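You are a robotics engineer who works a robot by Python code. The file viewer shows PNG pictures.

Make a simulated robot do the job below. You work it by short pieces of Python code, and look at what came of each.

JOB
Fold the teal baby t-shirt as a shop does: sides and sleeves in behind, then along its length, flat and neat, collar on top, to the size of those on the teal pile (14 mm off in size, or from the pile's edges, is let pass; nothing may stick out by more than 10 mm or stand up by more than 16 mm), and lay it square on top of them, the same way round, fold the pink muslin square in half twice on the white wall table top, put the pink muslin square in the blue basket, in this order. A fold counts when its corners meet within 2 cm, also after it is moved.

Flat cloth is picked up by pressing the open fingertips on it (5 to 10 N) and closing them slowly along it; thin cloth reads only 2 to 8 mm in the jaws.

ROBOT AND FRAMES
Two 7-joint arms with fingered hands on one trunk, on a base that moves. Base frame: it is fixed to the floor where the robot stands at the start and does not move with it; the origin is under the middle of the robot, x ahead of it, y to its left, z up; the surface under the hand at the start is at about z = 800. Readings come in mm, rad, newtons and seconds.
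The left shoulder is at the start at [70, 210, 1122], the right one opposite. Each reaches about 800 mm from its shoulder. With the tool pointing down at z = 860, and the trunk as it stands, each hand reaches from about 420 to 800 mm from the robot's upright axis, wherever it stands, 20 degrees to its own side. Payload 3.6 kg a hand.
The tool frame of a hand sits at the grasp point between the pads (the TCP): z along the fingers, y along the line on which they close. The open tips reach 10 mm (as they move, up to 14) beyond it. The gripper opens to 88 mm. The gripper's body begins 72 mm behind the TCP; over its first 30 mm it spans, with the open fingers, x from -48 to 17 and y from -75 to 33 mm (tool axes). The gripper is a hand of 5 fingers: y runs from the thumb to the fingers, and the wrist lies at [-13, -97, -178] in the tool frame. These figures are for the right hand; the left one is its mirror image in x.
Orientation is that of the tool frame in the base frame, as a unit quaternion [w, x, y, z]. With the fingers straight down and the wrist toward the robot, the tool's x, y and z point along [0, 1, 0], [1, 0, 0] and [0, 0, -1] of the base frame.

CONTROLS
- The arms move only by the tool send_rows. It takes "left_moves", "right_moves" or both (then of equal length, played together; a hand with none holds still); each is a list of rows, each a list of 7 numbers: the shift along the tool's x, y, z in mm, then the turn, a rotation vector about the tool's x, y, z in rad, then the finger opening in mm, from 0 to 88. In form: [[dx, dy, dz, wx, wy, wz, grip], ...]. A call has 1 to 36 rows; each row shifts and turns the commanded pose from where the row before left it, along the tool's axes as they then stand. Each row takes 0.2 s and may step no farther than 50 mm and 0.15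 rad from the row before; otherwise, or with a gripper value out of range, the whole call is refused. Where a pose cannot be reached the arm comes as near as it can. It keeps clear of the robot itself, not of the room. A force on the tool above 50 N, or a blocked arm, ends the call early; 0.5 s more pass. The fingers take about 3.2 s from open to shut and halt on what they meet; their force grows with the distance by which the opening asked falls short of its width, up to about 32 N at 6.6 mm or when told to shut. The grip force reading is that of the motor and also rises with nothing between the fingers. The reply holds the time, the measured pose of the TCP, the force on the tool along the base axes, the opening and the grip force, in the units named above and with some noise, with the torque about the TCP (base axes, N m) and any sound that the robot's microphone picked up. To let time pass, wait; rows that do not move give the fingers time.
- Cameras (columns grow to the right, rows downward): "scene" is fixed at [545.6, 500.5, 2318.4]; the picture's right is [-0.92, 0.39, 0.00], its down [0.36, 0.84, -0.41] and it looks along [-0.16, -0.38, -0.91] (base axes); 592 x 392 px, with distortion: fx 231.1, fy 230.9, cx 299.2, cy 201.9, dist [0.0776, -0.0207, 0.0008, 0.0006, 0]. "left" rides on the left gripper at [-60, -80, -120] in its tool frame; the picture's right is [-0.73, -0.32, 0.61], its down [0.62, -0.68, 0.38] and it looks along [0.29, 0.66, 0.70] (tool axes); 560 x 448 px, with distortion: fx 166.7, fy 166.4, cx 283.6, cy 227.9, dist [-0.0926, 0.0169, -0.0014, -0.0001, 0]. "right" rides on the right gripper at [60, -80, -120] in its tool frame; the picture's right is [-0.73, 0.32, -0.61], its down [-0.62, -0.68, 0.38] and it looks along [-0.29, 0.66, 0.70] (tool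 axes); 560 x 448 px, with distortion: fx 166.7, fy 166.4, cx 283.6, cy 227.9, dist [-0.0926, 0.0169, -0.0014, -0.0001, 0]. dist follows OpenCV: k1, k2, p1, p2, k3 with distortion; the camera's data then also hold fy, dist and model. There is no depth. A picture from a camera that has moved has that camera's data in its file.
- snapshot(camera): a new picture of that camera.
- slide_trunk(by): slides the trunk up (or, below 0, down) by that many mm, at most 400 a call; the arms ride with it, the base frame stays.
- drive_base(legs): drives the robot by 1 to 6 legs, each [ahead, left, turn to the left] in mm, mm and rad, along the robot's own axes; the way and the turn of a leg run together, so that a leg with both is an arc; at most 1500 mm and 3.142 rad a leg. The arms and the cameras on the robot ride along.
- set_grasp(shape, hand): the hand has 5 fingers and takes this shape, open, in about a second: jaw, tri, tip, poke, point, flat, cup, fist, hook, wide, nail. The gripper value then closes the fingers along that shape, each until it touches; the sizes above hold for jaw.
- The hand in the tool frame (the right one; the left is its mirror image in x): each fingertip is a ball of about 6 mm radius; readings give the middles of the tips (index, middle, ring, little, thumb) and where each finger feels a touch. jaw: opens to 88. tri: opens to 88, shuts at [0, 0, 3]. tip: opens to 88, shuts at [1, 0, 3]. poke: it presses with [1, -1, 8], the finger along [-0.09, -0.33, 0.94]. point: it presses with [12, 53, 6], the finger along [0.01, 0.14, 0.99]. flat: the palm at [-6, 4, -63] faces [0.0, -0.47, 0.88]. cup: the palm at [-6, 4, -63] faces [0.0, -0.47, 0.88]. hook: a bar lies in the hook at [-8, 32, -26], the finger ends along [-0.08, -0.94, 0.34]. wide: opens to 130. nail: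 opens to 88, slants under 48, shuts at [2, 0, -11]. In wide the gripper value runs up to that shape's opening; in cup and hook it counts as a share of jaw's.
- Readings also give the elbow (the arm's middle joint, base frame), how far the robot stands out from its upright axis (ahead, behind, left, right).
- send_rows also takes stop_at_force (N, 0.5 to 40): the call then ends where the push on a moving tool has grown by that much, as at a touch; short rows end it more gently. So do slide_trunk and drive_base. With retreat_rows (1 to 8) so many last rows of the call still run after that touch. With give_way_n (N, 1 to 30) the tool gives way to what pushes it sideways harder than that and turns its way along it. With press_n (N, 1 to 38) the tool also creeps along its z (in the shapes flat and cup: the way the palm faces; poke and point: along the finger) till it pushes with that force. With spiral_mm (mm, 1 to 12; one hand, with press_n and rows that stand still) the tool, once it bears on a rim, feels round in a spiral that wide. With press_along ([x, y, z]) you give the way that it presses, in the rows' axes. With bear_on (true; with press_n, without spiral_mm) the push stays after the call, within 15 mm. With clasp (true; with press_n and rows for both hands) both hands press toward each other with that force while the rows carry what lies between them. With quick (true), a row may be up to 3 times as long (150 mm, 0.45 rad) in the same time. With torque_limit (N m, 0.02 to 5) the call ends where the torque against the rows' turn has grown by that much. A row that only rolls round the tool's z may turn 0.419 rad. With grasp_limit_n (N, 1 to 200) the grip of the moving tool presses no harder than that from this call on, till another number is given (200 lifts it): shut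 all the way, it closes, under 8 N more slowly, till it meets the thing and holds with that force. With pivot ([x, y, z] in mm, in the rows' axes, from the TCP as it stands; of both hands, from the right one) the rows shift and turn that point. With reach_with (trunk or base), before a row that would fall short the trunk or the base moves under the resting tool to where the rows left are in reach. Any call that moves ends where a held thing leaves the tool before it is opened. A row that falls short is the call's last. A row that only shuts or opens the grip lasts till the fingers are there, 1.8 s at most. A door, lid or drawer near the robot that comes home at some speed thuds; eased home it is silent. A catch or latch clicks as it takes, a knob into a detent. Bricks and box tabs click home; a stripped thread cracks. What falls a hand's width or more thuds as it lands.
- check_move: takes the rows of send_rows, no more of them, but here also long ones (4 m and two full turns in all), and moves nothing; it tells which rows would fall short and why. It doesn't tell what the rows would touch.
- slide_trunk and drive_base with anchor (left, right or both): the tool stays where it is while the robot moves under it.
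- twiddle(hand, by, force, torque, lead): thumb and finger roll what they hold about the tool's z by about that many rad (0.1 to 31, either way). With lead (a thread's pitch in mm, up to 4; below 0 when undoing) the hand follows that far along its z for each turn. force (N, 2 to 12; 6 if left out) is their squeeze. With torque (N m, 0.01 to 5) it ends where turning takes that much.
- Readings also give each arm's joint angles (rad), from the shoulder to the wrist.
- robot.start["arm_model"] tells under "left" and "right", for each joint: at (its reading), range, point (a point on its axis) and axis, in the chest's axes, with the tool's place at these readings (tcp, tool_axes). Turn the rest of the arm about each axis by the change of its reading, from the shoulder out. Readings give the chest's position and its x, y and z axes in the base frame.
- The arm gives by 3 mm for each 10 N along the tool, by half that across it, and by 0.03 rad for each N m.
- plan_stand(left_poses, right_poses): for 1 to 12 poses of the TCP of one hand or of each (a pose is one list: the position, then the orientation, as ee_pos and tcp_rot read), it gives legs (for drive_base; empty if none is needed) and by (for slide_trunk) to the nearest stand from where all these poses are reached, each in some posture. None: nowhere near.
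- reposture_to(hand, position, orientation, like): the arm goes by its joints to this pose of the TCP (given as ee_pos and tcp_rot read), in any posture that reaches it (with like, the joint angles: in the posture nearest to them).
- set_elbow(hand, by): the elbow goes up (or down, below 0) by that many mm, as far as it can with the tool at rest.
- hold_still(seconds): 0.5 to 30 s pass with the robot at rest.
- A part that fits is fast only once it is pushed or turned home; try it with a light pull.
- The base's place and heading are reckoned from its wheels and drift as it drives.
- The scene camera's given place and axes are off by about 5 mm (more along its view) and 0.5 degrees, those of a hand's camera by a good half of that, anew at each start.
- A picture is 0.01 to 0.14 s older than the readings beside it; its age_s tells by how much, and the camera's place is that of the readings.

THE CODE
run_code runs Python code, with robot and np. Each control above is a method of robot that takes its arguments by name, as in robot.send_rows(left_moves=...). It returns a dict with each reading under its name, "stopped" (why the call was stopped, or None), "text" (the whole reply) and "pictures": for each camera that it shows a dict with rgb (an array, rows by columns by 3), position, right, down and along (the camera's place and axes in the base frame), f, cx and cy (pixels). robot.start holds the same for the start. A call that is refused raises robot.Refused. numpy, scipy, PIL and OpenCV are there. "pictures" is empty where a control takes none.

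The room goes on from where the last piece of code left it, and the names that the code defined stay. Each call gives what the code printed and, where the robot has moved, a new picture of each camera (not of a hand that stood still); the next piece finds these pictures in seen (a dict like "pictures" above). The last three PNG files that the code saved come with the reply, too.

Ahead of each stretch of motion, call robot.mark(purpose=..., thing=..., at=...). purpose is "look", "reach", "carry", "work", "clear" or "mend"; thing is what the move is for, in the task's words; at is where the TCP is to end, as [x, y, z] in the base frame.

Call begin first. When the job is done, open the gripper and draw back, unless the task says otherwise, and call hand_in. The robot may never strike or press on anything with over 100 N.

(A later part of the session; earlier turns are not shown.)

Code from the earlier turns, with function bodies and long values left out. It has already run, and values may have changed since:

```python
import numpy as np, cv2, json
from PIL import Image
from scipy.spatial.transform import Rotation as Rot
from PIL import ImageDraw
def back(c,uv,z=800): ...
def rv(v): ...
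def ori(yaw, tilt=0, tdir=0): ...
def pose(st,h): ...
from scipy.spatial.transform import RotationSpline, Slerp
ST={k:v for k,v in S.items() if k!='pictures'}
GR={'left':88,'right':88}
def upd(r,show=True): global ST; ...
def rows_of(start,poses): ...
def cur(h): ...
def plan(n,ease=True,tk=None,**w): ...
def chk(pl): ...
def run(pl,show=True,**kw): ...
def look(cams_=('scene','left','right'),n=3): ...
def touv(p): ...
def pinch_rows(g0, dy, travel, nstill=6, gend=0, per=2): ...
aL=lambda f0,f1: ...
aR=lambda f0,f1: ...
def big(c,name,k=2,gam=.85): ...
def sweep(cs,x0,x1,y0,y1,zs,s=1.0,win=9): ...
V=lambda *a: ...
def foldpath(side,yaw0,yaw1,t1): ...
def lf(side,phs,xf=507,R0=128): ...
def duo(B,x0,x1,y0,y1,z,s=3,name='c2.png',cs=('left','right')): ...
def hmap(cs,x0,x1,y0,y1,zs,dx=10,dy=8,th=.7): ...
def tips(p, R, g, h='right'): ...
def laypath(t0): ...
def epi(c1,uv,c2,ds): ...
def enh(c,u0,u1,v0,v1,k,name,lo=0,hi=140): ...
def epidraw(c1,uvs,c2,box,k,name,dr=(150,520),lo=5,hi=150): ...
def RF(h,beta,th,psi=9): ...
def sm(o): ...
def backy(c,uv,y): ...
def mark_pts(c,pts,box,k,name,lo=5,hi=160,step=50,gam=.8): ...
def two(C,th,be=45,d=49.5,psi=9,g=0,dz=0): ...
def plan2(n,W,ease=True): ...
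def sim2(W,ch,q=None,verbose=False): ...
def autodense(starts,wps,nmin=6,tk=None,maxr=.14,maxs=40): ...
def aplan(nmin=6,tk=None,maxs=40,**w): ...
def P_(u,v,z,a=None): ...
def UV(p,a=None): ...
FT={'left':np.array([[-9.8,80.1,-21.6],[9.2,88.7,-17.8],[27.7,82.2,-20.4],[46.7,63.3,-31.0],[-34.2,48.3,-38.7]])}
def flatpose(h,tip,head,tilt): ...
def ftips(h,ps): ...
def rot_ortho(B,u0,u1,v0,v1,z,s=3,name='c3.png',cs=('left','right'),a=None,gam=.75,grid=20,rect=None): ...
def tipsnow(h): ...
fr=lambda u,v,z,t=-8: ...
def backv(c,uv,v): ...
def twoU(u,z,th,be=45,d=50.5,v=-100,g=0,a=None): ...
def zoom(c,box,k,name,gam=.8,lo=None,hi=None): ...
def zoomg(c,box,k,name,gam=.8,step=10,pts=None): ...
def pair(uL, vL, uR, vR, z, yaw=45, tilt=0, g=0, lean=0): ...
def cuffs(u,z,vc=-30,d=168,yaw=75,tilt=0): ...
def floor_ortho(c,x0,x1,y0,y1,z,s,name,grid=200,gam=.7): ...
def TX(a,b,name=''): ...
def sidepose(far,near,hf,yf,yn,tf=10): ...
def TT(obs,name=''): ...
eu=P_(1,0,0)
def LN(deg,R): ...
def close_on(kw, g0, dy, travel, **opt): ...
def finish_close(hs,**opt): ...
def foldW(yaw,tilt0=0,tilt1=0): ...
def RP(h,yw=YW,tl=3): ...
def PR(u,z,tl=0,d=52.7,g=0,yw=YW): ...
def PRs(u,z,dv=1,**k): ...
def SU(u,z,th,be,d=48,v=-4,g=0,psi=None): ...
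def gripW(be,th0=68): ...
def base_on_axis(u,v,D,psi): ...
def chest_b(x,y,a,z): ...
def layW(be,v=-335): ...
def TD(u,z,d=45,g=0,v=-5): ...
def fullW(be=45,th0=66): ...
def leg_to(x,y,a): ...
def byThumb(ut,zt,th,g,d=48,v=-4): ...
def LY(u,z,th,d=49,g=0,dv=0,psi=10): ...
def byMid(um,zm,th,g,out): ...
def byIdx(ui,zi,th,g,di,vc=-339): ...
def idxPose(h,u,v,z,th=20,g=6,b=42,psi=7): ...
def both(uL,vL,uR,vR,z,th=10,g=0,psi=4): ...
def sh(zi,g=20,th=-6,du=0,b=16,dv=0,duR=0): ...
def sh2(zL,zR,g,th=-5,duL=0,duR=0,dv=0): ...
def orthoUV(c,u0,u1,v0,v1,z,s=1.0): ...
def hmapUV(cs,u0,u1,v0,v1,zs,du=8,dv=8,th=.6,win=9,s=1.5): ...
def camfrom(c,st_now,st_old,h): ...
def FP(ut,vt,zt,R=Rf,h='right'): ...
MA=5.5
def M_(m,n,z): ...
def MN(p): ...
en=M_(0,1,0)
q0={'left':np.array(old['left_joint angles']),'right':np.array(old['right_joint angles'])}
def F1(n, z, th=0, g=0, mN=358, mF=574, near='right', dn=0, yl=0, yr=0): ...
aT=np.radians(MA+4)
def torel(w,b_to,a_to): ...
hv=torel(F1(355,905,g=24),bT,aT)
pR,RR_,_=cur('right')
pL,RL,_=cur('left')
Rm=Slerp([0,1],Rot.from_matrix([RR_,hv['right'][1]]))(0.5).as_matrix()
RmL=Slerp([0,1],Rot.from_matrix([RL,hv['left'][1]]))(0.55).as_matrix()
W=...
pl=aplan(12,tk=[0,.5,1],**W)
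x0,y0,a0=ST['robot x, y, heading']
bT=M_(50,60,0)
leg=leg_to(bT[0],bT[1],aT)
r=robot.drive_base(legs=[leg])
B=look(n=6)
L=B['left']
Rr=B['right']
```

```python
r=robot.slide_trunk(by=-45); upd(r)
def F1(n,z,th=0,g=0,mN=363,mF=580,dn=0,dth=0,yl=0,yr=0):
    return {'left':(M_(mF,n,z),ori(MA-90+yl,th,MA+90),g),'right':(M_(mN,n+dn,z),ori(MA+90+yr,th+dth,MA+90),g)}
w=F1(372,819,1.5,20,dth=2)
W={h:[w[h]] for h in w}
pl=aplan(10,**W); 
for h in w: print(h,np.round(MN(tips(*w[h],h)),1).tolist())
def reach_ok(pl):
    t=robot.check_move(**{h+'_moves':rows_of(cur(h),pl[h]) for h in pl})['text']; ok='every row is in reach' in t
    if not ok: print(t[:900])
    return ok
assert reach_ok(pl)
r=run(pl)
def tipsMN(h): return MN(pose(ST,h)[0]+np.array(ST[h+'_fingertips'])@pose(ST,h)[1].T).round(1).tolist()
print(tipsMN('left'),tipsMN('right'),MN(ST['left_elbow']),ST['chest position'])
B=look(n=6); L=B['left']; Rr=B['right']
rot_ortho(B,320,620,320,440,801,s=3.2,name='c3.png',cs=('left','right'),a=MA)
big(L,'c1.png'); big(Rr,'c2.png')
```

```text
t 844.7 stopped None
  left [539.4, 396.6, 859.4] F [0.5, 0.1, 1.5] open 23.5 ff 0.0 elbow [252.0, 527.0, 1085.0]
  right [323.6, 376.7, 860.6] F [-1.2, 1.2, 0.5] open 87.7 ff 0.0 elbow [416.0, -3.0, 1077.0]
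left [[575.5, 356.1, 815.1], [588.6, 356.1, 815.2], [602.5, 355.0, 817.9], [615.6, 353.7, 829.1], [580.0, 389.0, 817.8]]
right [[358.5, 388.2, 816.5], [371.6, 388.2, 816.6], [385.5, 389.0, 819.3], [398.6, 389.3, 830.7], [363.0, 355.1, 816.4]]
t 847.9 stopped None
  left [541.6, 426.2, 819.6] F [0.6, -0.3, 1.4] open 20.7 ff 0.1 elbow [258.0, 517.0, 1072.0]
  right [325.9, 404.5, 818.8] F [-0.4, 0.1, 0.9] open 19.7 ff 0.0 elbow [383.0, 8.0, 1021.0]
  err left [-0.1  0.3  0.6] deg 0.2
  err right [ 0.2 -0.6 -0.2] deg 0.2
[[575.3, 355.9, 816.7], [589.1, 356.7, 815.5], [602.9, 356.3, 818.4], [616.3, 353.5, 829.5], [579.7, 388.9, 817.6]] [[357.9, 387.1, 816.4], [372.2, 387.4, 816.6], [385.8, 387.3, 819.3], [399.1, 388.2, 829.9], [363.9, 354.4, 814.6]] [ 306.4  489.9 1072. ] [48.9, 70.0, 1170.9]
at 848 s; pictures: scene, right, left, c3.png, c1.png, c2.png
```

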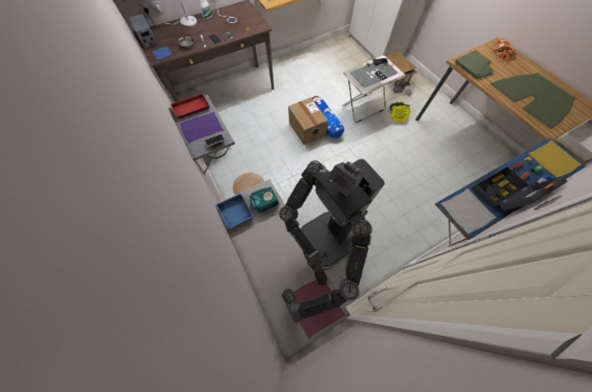

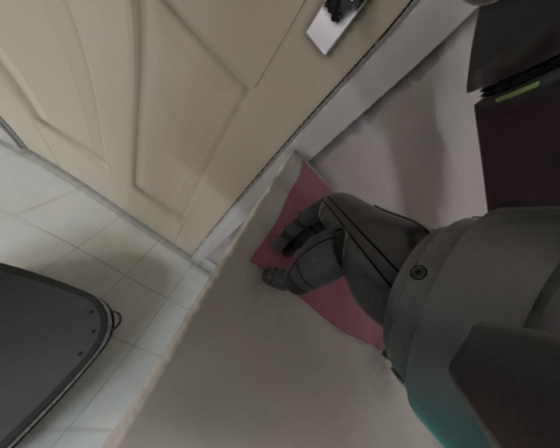

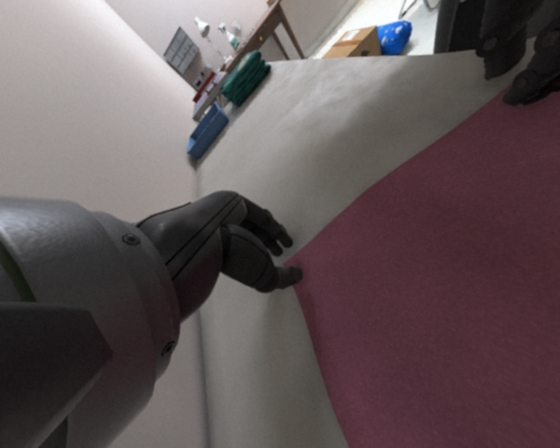

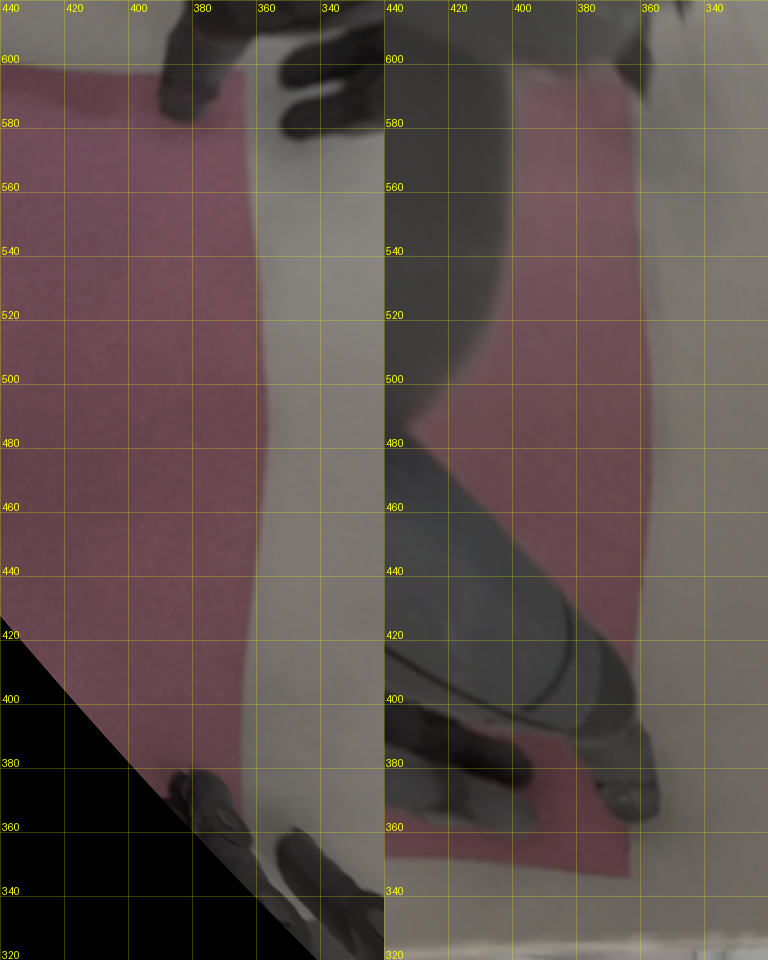

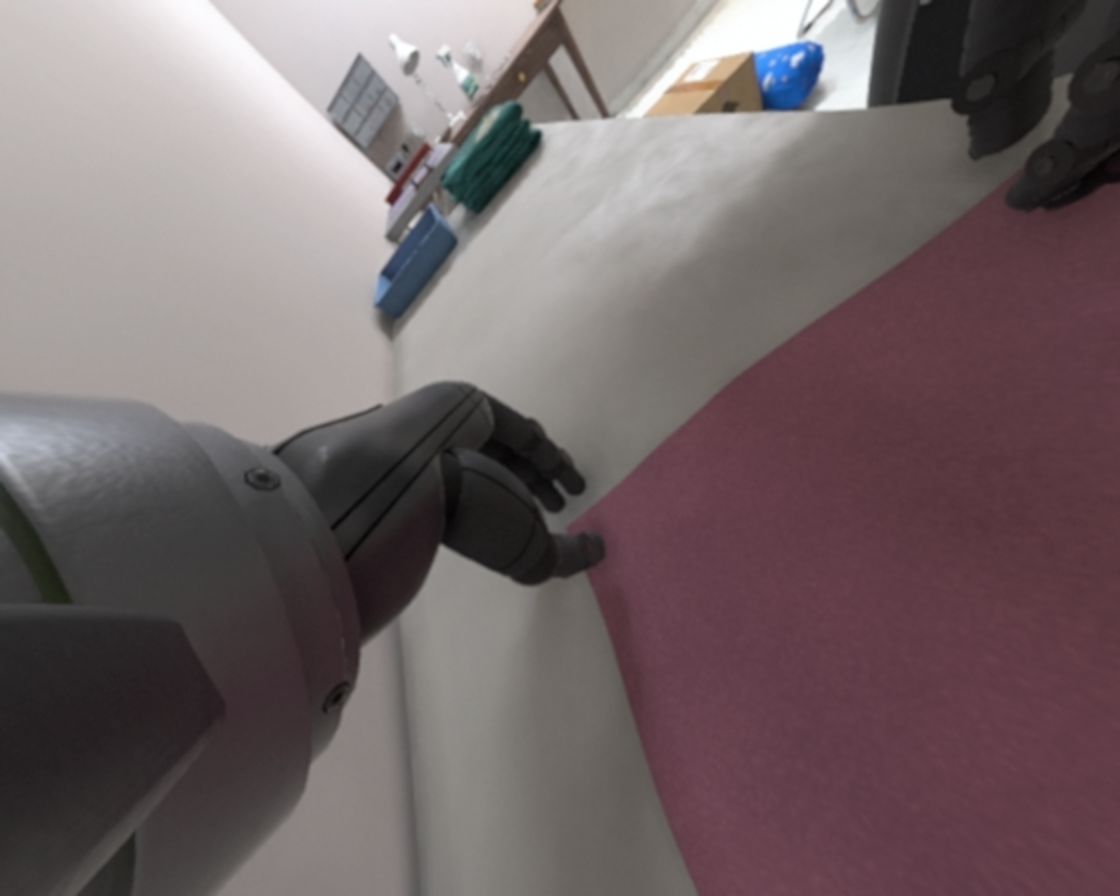

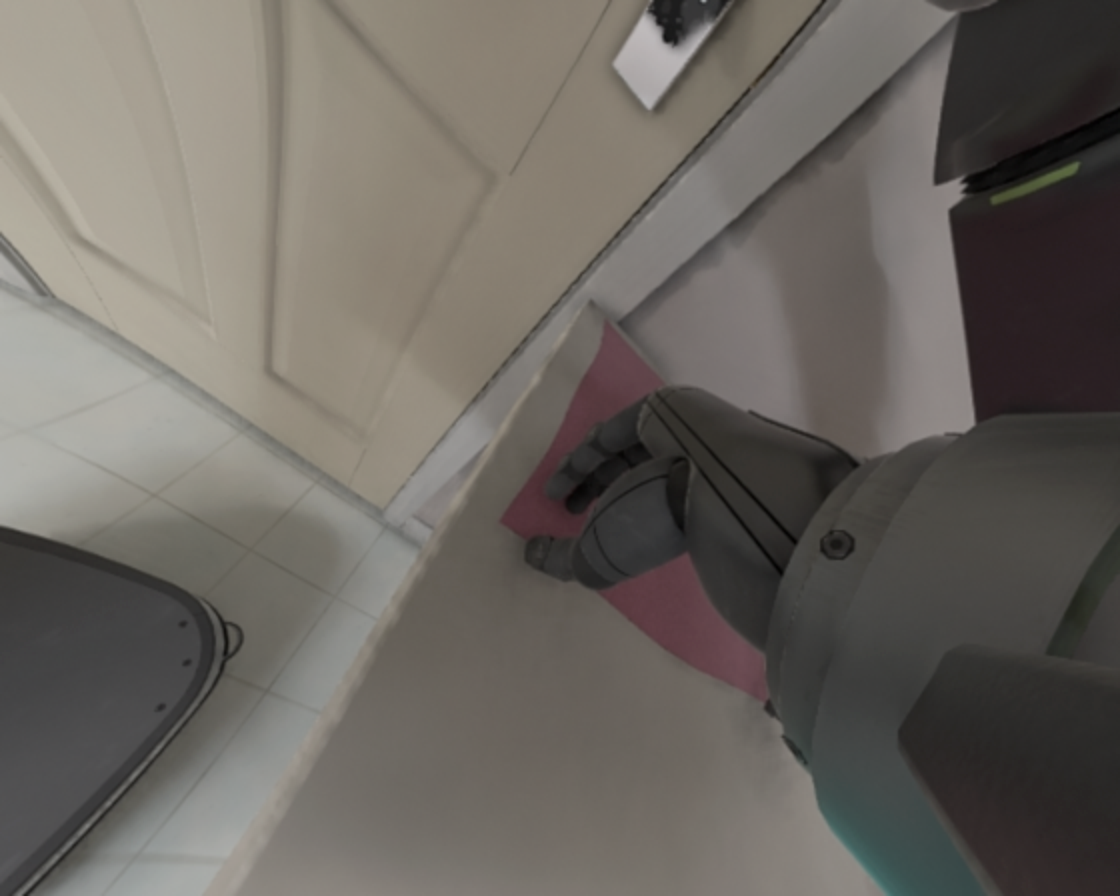

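```python
robot.mark(purpose='work',thing='pink muslin square, pinch the right corners',at=M_(363,362,809).round().tolist())
rl=pinch_rows(20,1,10.5,nstill=6); rr=pinch_rows(20,-1,10.5,nstill=6)
r=robot.send_rows(left_moves=rl,right_moves=rr,press_n=6,grasp_limit_n=12); upd(r); finish_close(['left','right'])
print(tipsMN('left'),tipsMN('right'))
B=look(n=4); L=B['left']; Rr=B['right']
zoomg(L,(230,200,370,320),8,'c1.png'); zoomg(Rr,(210,190,350,310),8,'c2.png')
```

```text
t 852.4 stopped None
  left [542.7, 416.1, 810.4] F [-0.2, 1.0, 4.7] open 0.0 ff 11.8 elbow [260.0, 513.0, 1066.0]
  right [326.9, 394.9, 810.4] F [-0.1, 0.7, 5.5] open 0.0 ff 11.6 elbow [384.0, -2.0, 1015.0]
[[573.4, 362.3, 807.3], [589.4, 364.6, 807.4], [604.5, 364.6, 809.9], [615.4, 361.3, 819.6], [579.1, 363.2, 807.1]] [[359.3, 364.7, 806.8], [372.4, 362.8, 807.3], [386.5, 361.0, 809.9], [399.1, 361.0, 820.5], [365.1, 363.7, 808.6]]
at 854 s; pictures: scene, right, left, c1.png, c2.png
```

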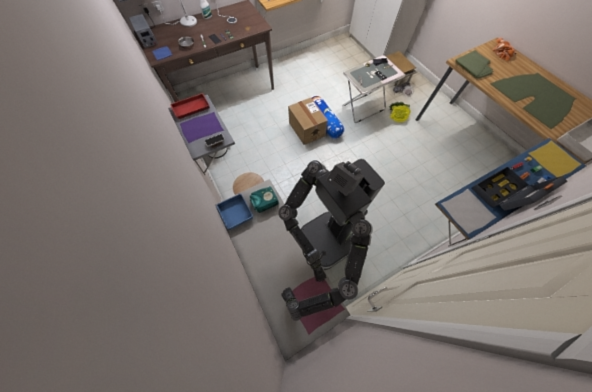

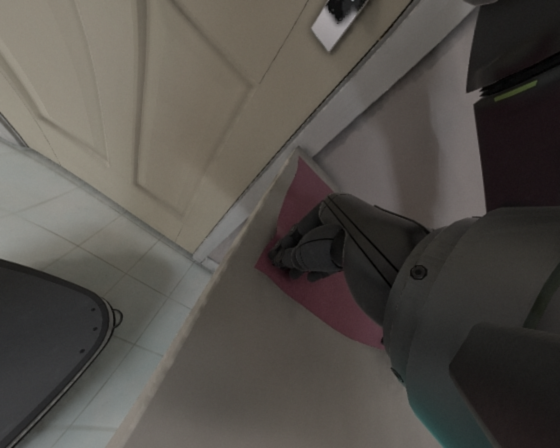

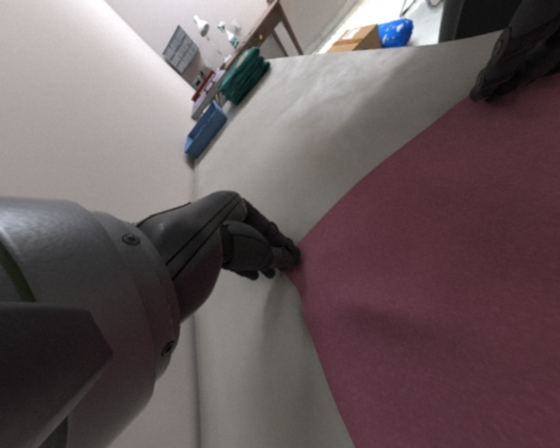

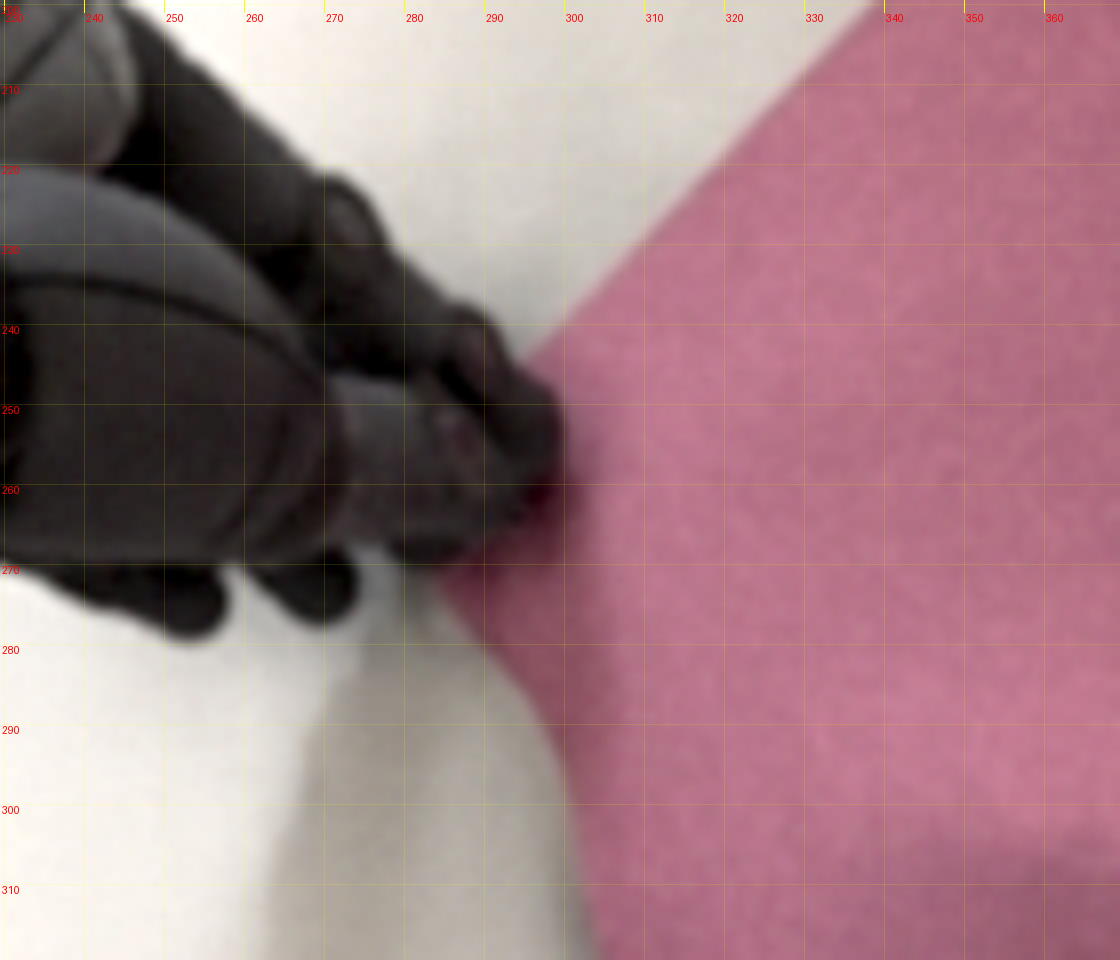

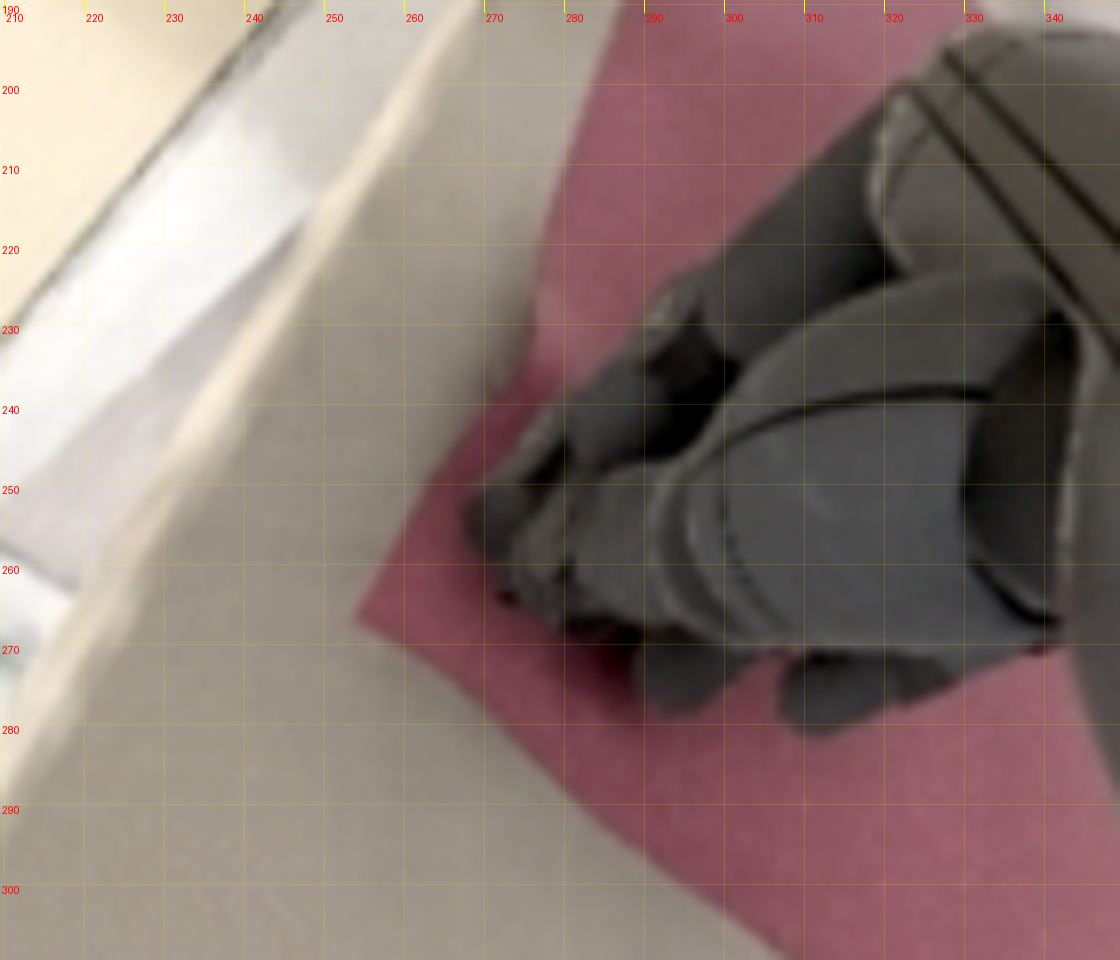

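```python
B=look(('left','right'),10); L=B['left']; Rr=B['right']
def pinkmask(c):
    im=c['rgb'].astype(float); return (im[...,0]-im[...,1])/(im.sum(-1)/3+10)
def contour3d(c,z=801,thr=.22,k=4):
    m=cv2.resize(pinkmask(c).astype(np.float32),None,fx=k,fy=k,interpolation=cv2.INTER_CUBIC)
    cs,_=cv2.findContours((m>thr).astype(np.uint8),cv2.RETR_EXTERNAL,cv2.CHAIN_APPROX_NONE)
    out=[]
    for cc in cs:
        if len(cc)>200:
            uv=(cc[:,0,:]+.5)/k-.5; out.append(MN(back(c,uv,z)))
    return out
I=Image.new('RGB',(1100,1000),'white'); d=ImageDraw.Draw(I)
def pl_(P,col,s=3.4,m1=620,n1=640):
    for p in P: d.point(((n1-p[1])*s,(m1-p[0])*s),fill=col)
for P in contour3d(L): pl_(P,'red')
for P in contour3d(Rr): pl_(P,'blue')
for m in range(340,621,20): d.text((2,(620-m)*3.4),str(m),fill='black'); d.line([(30,(620-m)*3.4),(1100,(620-m)*3.4)],fill=(230,230,230))
for n in range(320,641,20): d.text(((640-n)*3.4,2),str(n),fill='black'); d.line([((640-n)*3.4,12),((640-n)*3.4,1000)],fill=(230,230,230))
I.save('c1.png')
g=L['rgb'].astype(float).sum(-1); g=cv2.GaussianBlur(g,(0,0),1.2); gx=cv2.Laplacian(cv2.GaussianBlur(g,(0,0),2),cv2.CV_64F)
Image.fromarray(np.clip(128+gx*150,0,255).astype(np.uint8)[60:,270:]).resize((290*3,388*3),Image.BICUBIC).save('c2.png')
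zoomg(L,(270,230,480,448),5,'c3.png',gam=1.2)
```

```text
at 858 s; pictures: c1.png, c2.png, c3.png
```

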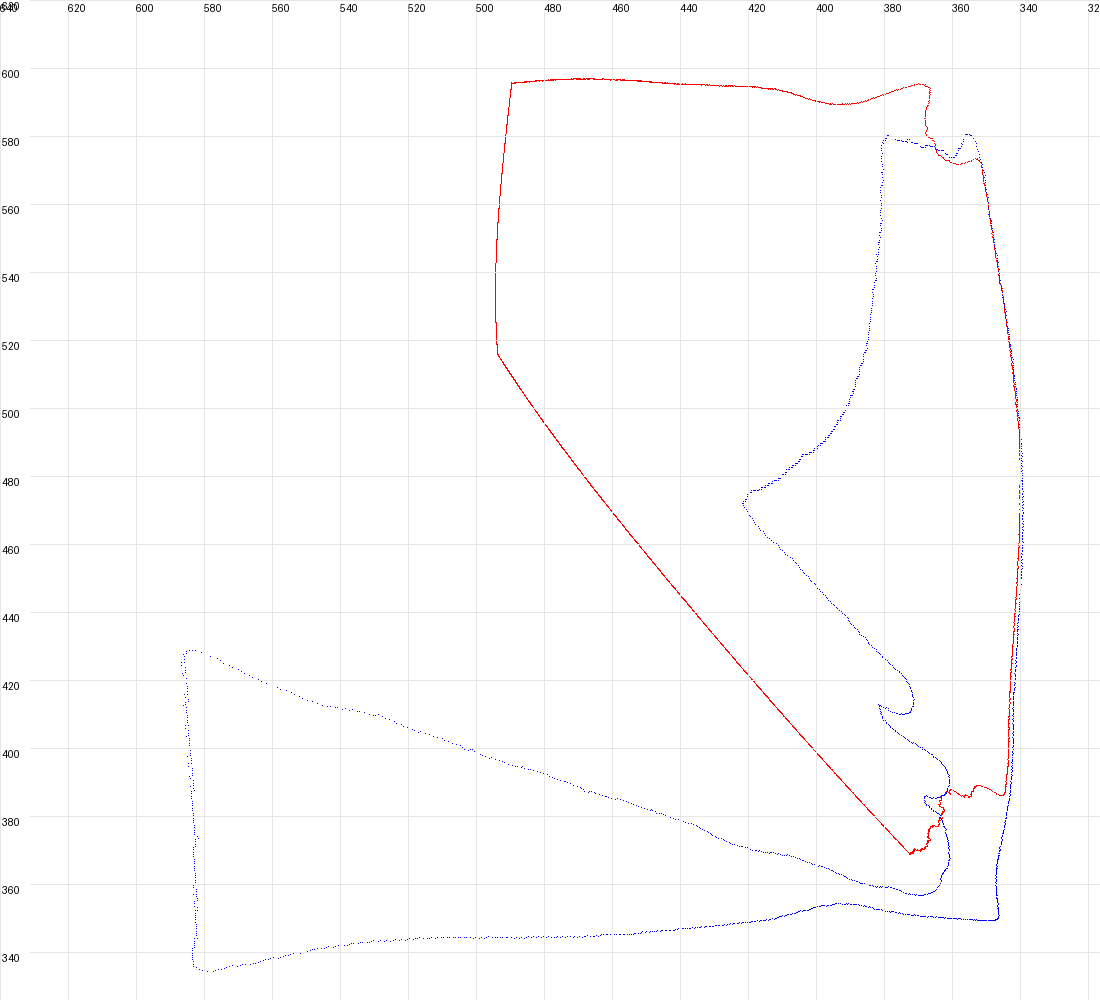

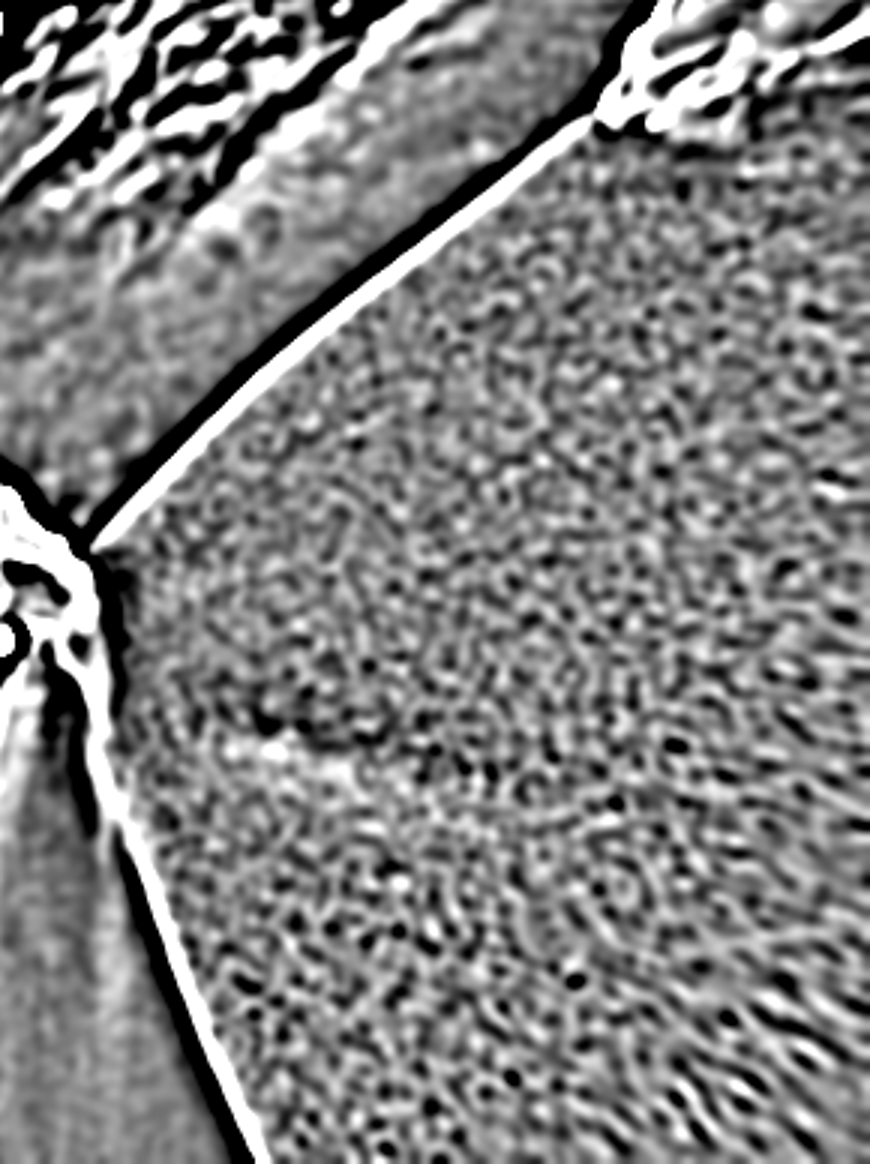

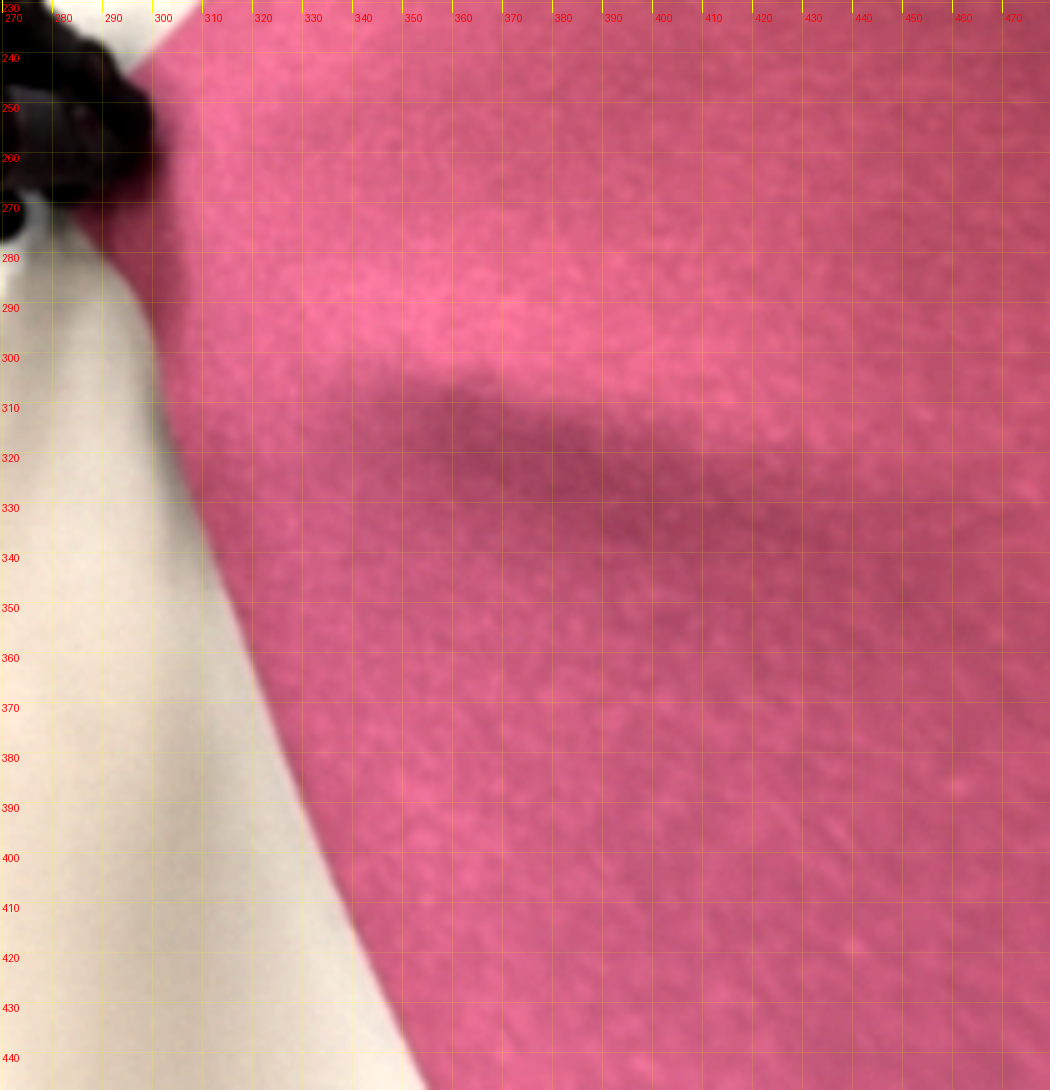

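```python
def F1(n,z,th=0,g=0,mN=363,mF=580,dn=0,dth=0,yl=0,yr=0):
    return {'left':(M_(mF,n,z),ori(MA-90+yl,th,MA+90),g),'right':(M_(mN,n+dn,z),ori(MA+90+yr,th+dth,MA+90),g)}
w=F1(381.5,819,-0.5,32,mN=365,mF=579,dn=-6.5,dth=1.5)
W={h:[(cur(h)[0]+V(0,0,8),cur(h)[1],0),(cur(h)[0]+V(0,0,11)+en*4,cur(h)[1],20),w[h]] for h in w}
pl=plan(8,tk=[0,.35,.6,1],**W)
for h in pl:
    pl[h]=[(p,R,(0 if i<2 else 32)) for i,(p,R,g) in enumerate(pl[h])]
assert reach_ok(pl)
robot.mark(purpose='mend',thing='pink muslin square, right corners',at=w['right'][0].round().tolist())
r=run(pl)
print(tipsMN('left'),tipsMN('right'))
B=look(('left','right'),6); L=B['left']; Rr=B['right']
rot_ortho(B,320,620,320,440,801,s=3.2,name='c3.png',cs=('left','right'),a=MA)
zoomg(L,(230,200,370,320),8,'c1.png'); zoomg(Rr,(210,190,350,310),8,'c2.png')
```

```text
t 862.7 stopped None
  left [540.5, 435.6, 818.2] F [0.2, -0.3, 0.9] open 32.6 ff 0.0 elbow [258.0, 517.0, 1072.0]
  right [327.1, 407.8, 816.9] F [-0.6, 0.3, -0.1] open 32.6 ff 0.0 elbow [373.0, 16.0, 1013.0]
  err left [ 0.7  0.4 -0.8] deg 0.3
  err right [-0.3 -0.5 -2.1] deg 0.2
[[575.0, 359.2, 813.5], [588.8, 360.3, 815.4], [602.5, 358.8, 818.5], [614.7, 358.0, 828.4], [579.9, 404.8, 816.4]] [[359.6, 395.8, 813.9], [375.2, 397.0, 814.3], [387.9, 396.2, 816.8], [401.2, 397.6, 828.9], [364.7, 350.9, 814.0]]
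at 863 s; pictures: scene, right, left, c3.png, c1.png, c2.png
```

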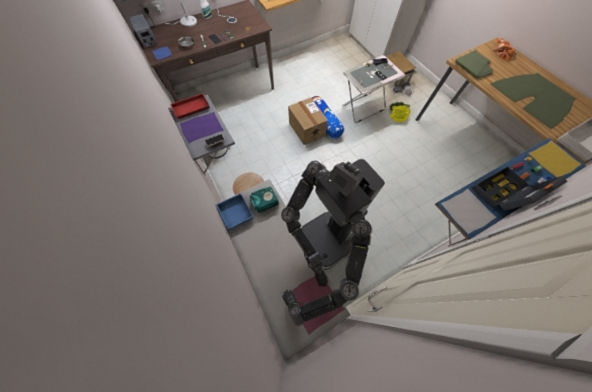

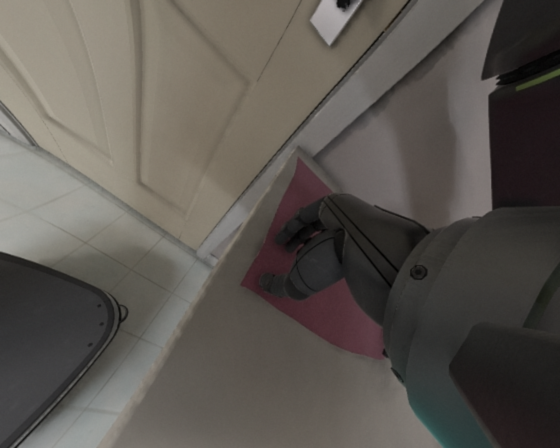

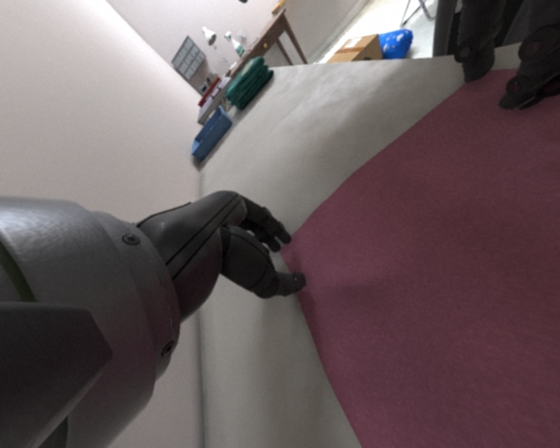

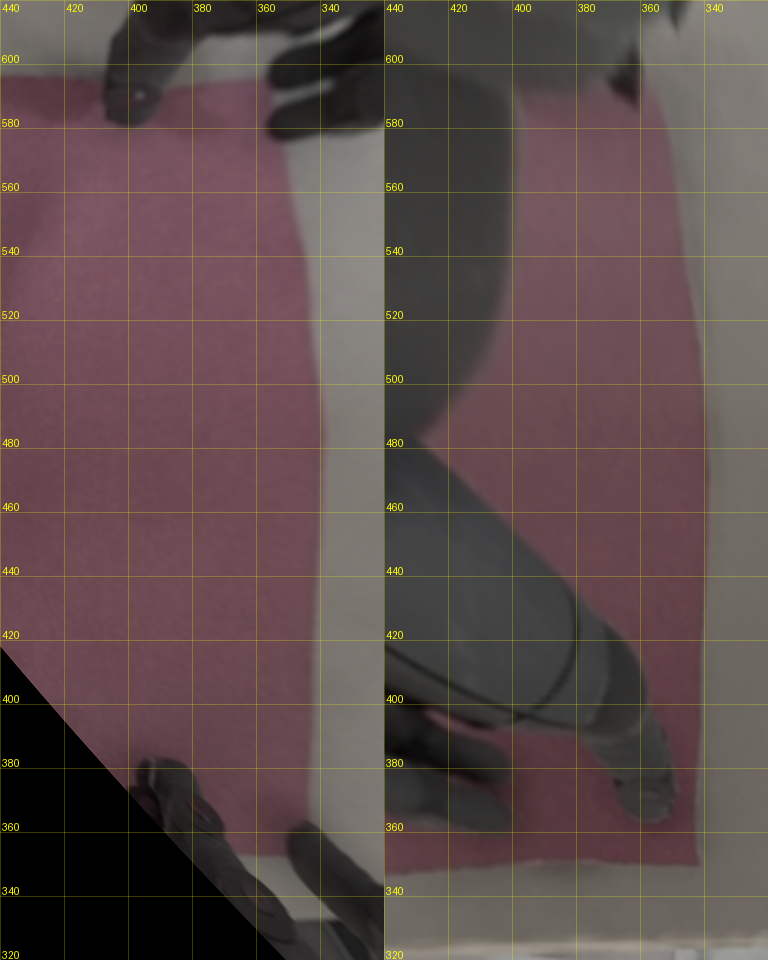

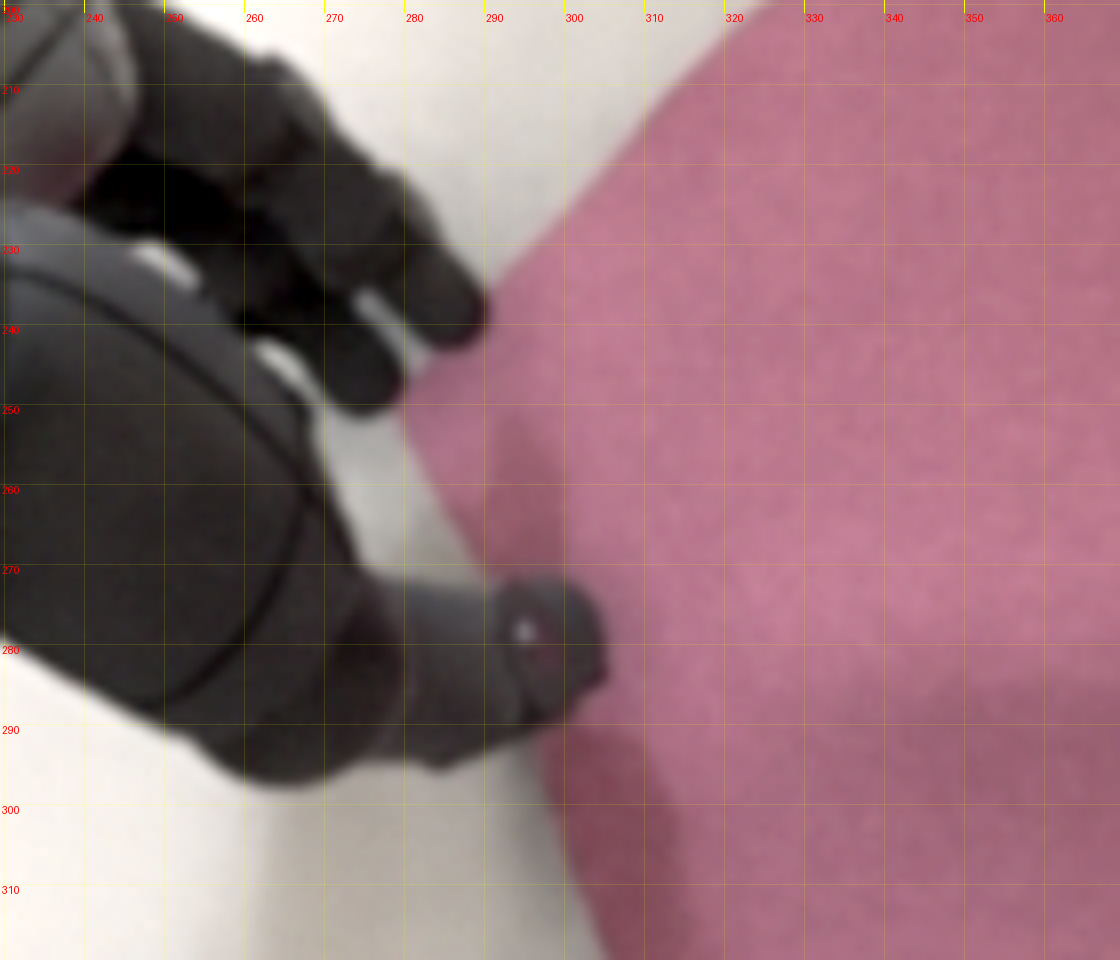

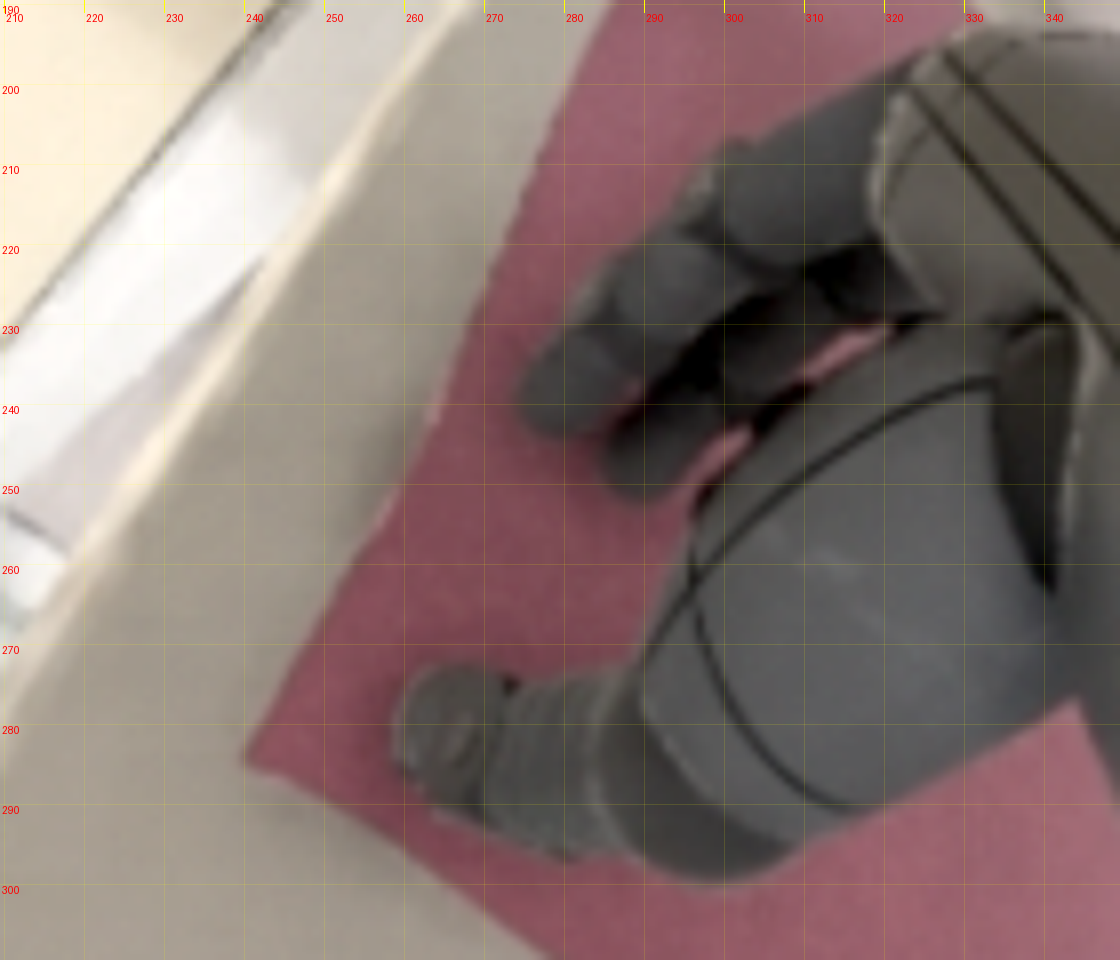

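```python
robot.mark(purpose='work',thing='pink muslin square, pinch the right corners',at=M_(365,356,809).round().tolist())
rl=pinch_rows(32,1,16,nstill=6); rr=pinch_rows(32,-1,16,nstill=6)
rl=[list(x) for x in rl]; rr=[list(x) for x in rr]
for i in range(2): rl[i][1]=0.8; rl[i][3]=-0.015; rr[i][1]=-1.0
print(len(rl))
r=robot.send_rows(left_moves=rl,right_moves=rr,press_n=7,grasp_limit_n=12); upd(r); finish_close(['left','right'])
print(tipsMN('left'),tipsMN('right'))
B=look(n=4); L=B['left']; Rr=B['right']
zoomg(L,(230,200,370,320),8,'c1.png'); zoomg(Rr,(210,190,350,310),8,'c2.png')
```

```text
22
t 867.8 stopped stopped in row 14 (left hand): the held thing left the tool; the commanded pose is now the measured one
  left [540.9, 425.6, 810.6] F [0.0, -1.0, 6.4] open 14.3 ff 0.1 elbow [260.0, 512.0, 1065.0]
  right [328.2, 399.5, 809.4] F [-0.4, 0.5, 1.0] open 12.2 ff 4.0 elbow [374.0, 8.0, 1008.0]
t 869.7 stopped None
  left [541.1, 426.1, 810.7] F [0.9, 0.2, 6.2] open 0.0 ff 12.0 elbow [260.0, 512.0, 1065.0]
  right [328.4, 400.0, 810.0] F [0.6, 0.7, 2.7] open 4.8 ff 11.9 elbow [374.0, 8.0, 1008.0]
[[574.5, 369.9, 807.7], [587.9, 373.7, 807.5], [602.3, 374.1, 810.3], [615.1, 372.4, 821.1], [580.2, 374.2, 807.4]] [[360.4, 375.3, 807.3], [375.3, 374.2, 807.0], [388.2, 371.5, 809.8], [401.0, 372.4, 819.5], [363.5, 363.9, 808.7]]
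at 870 s; pictures: scene, right, left, c1.png, c2.png
```

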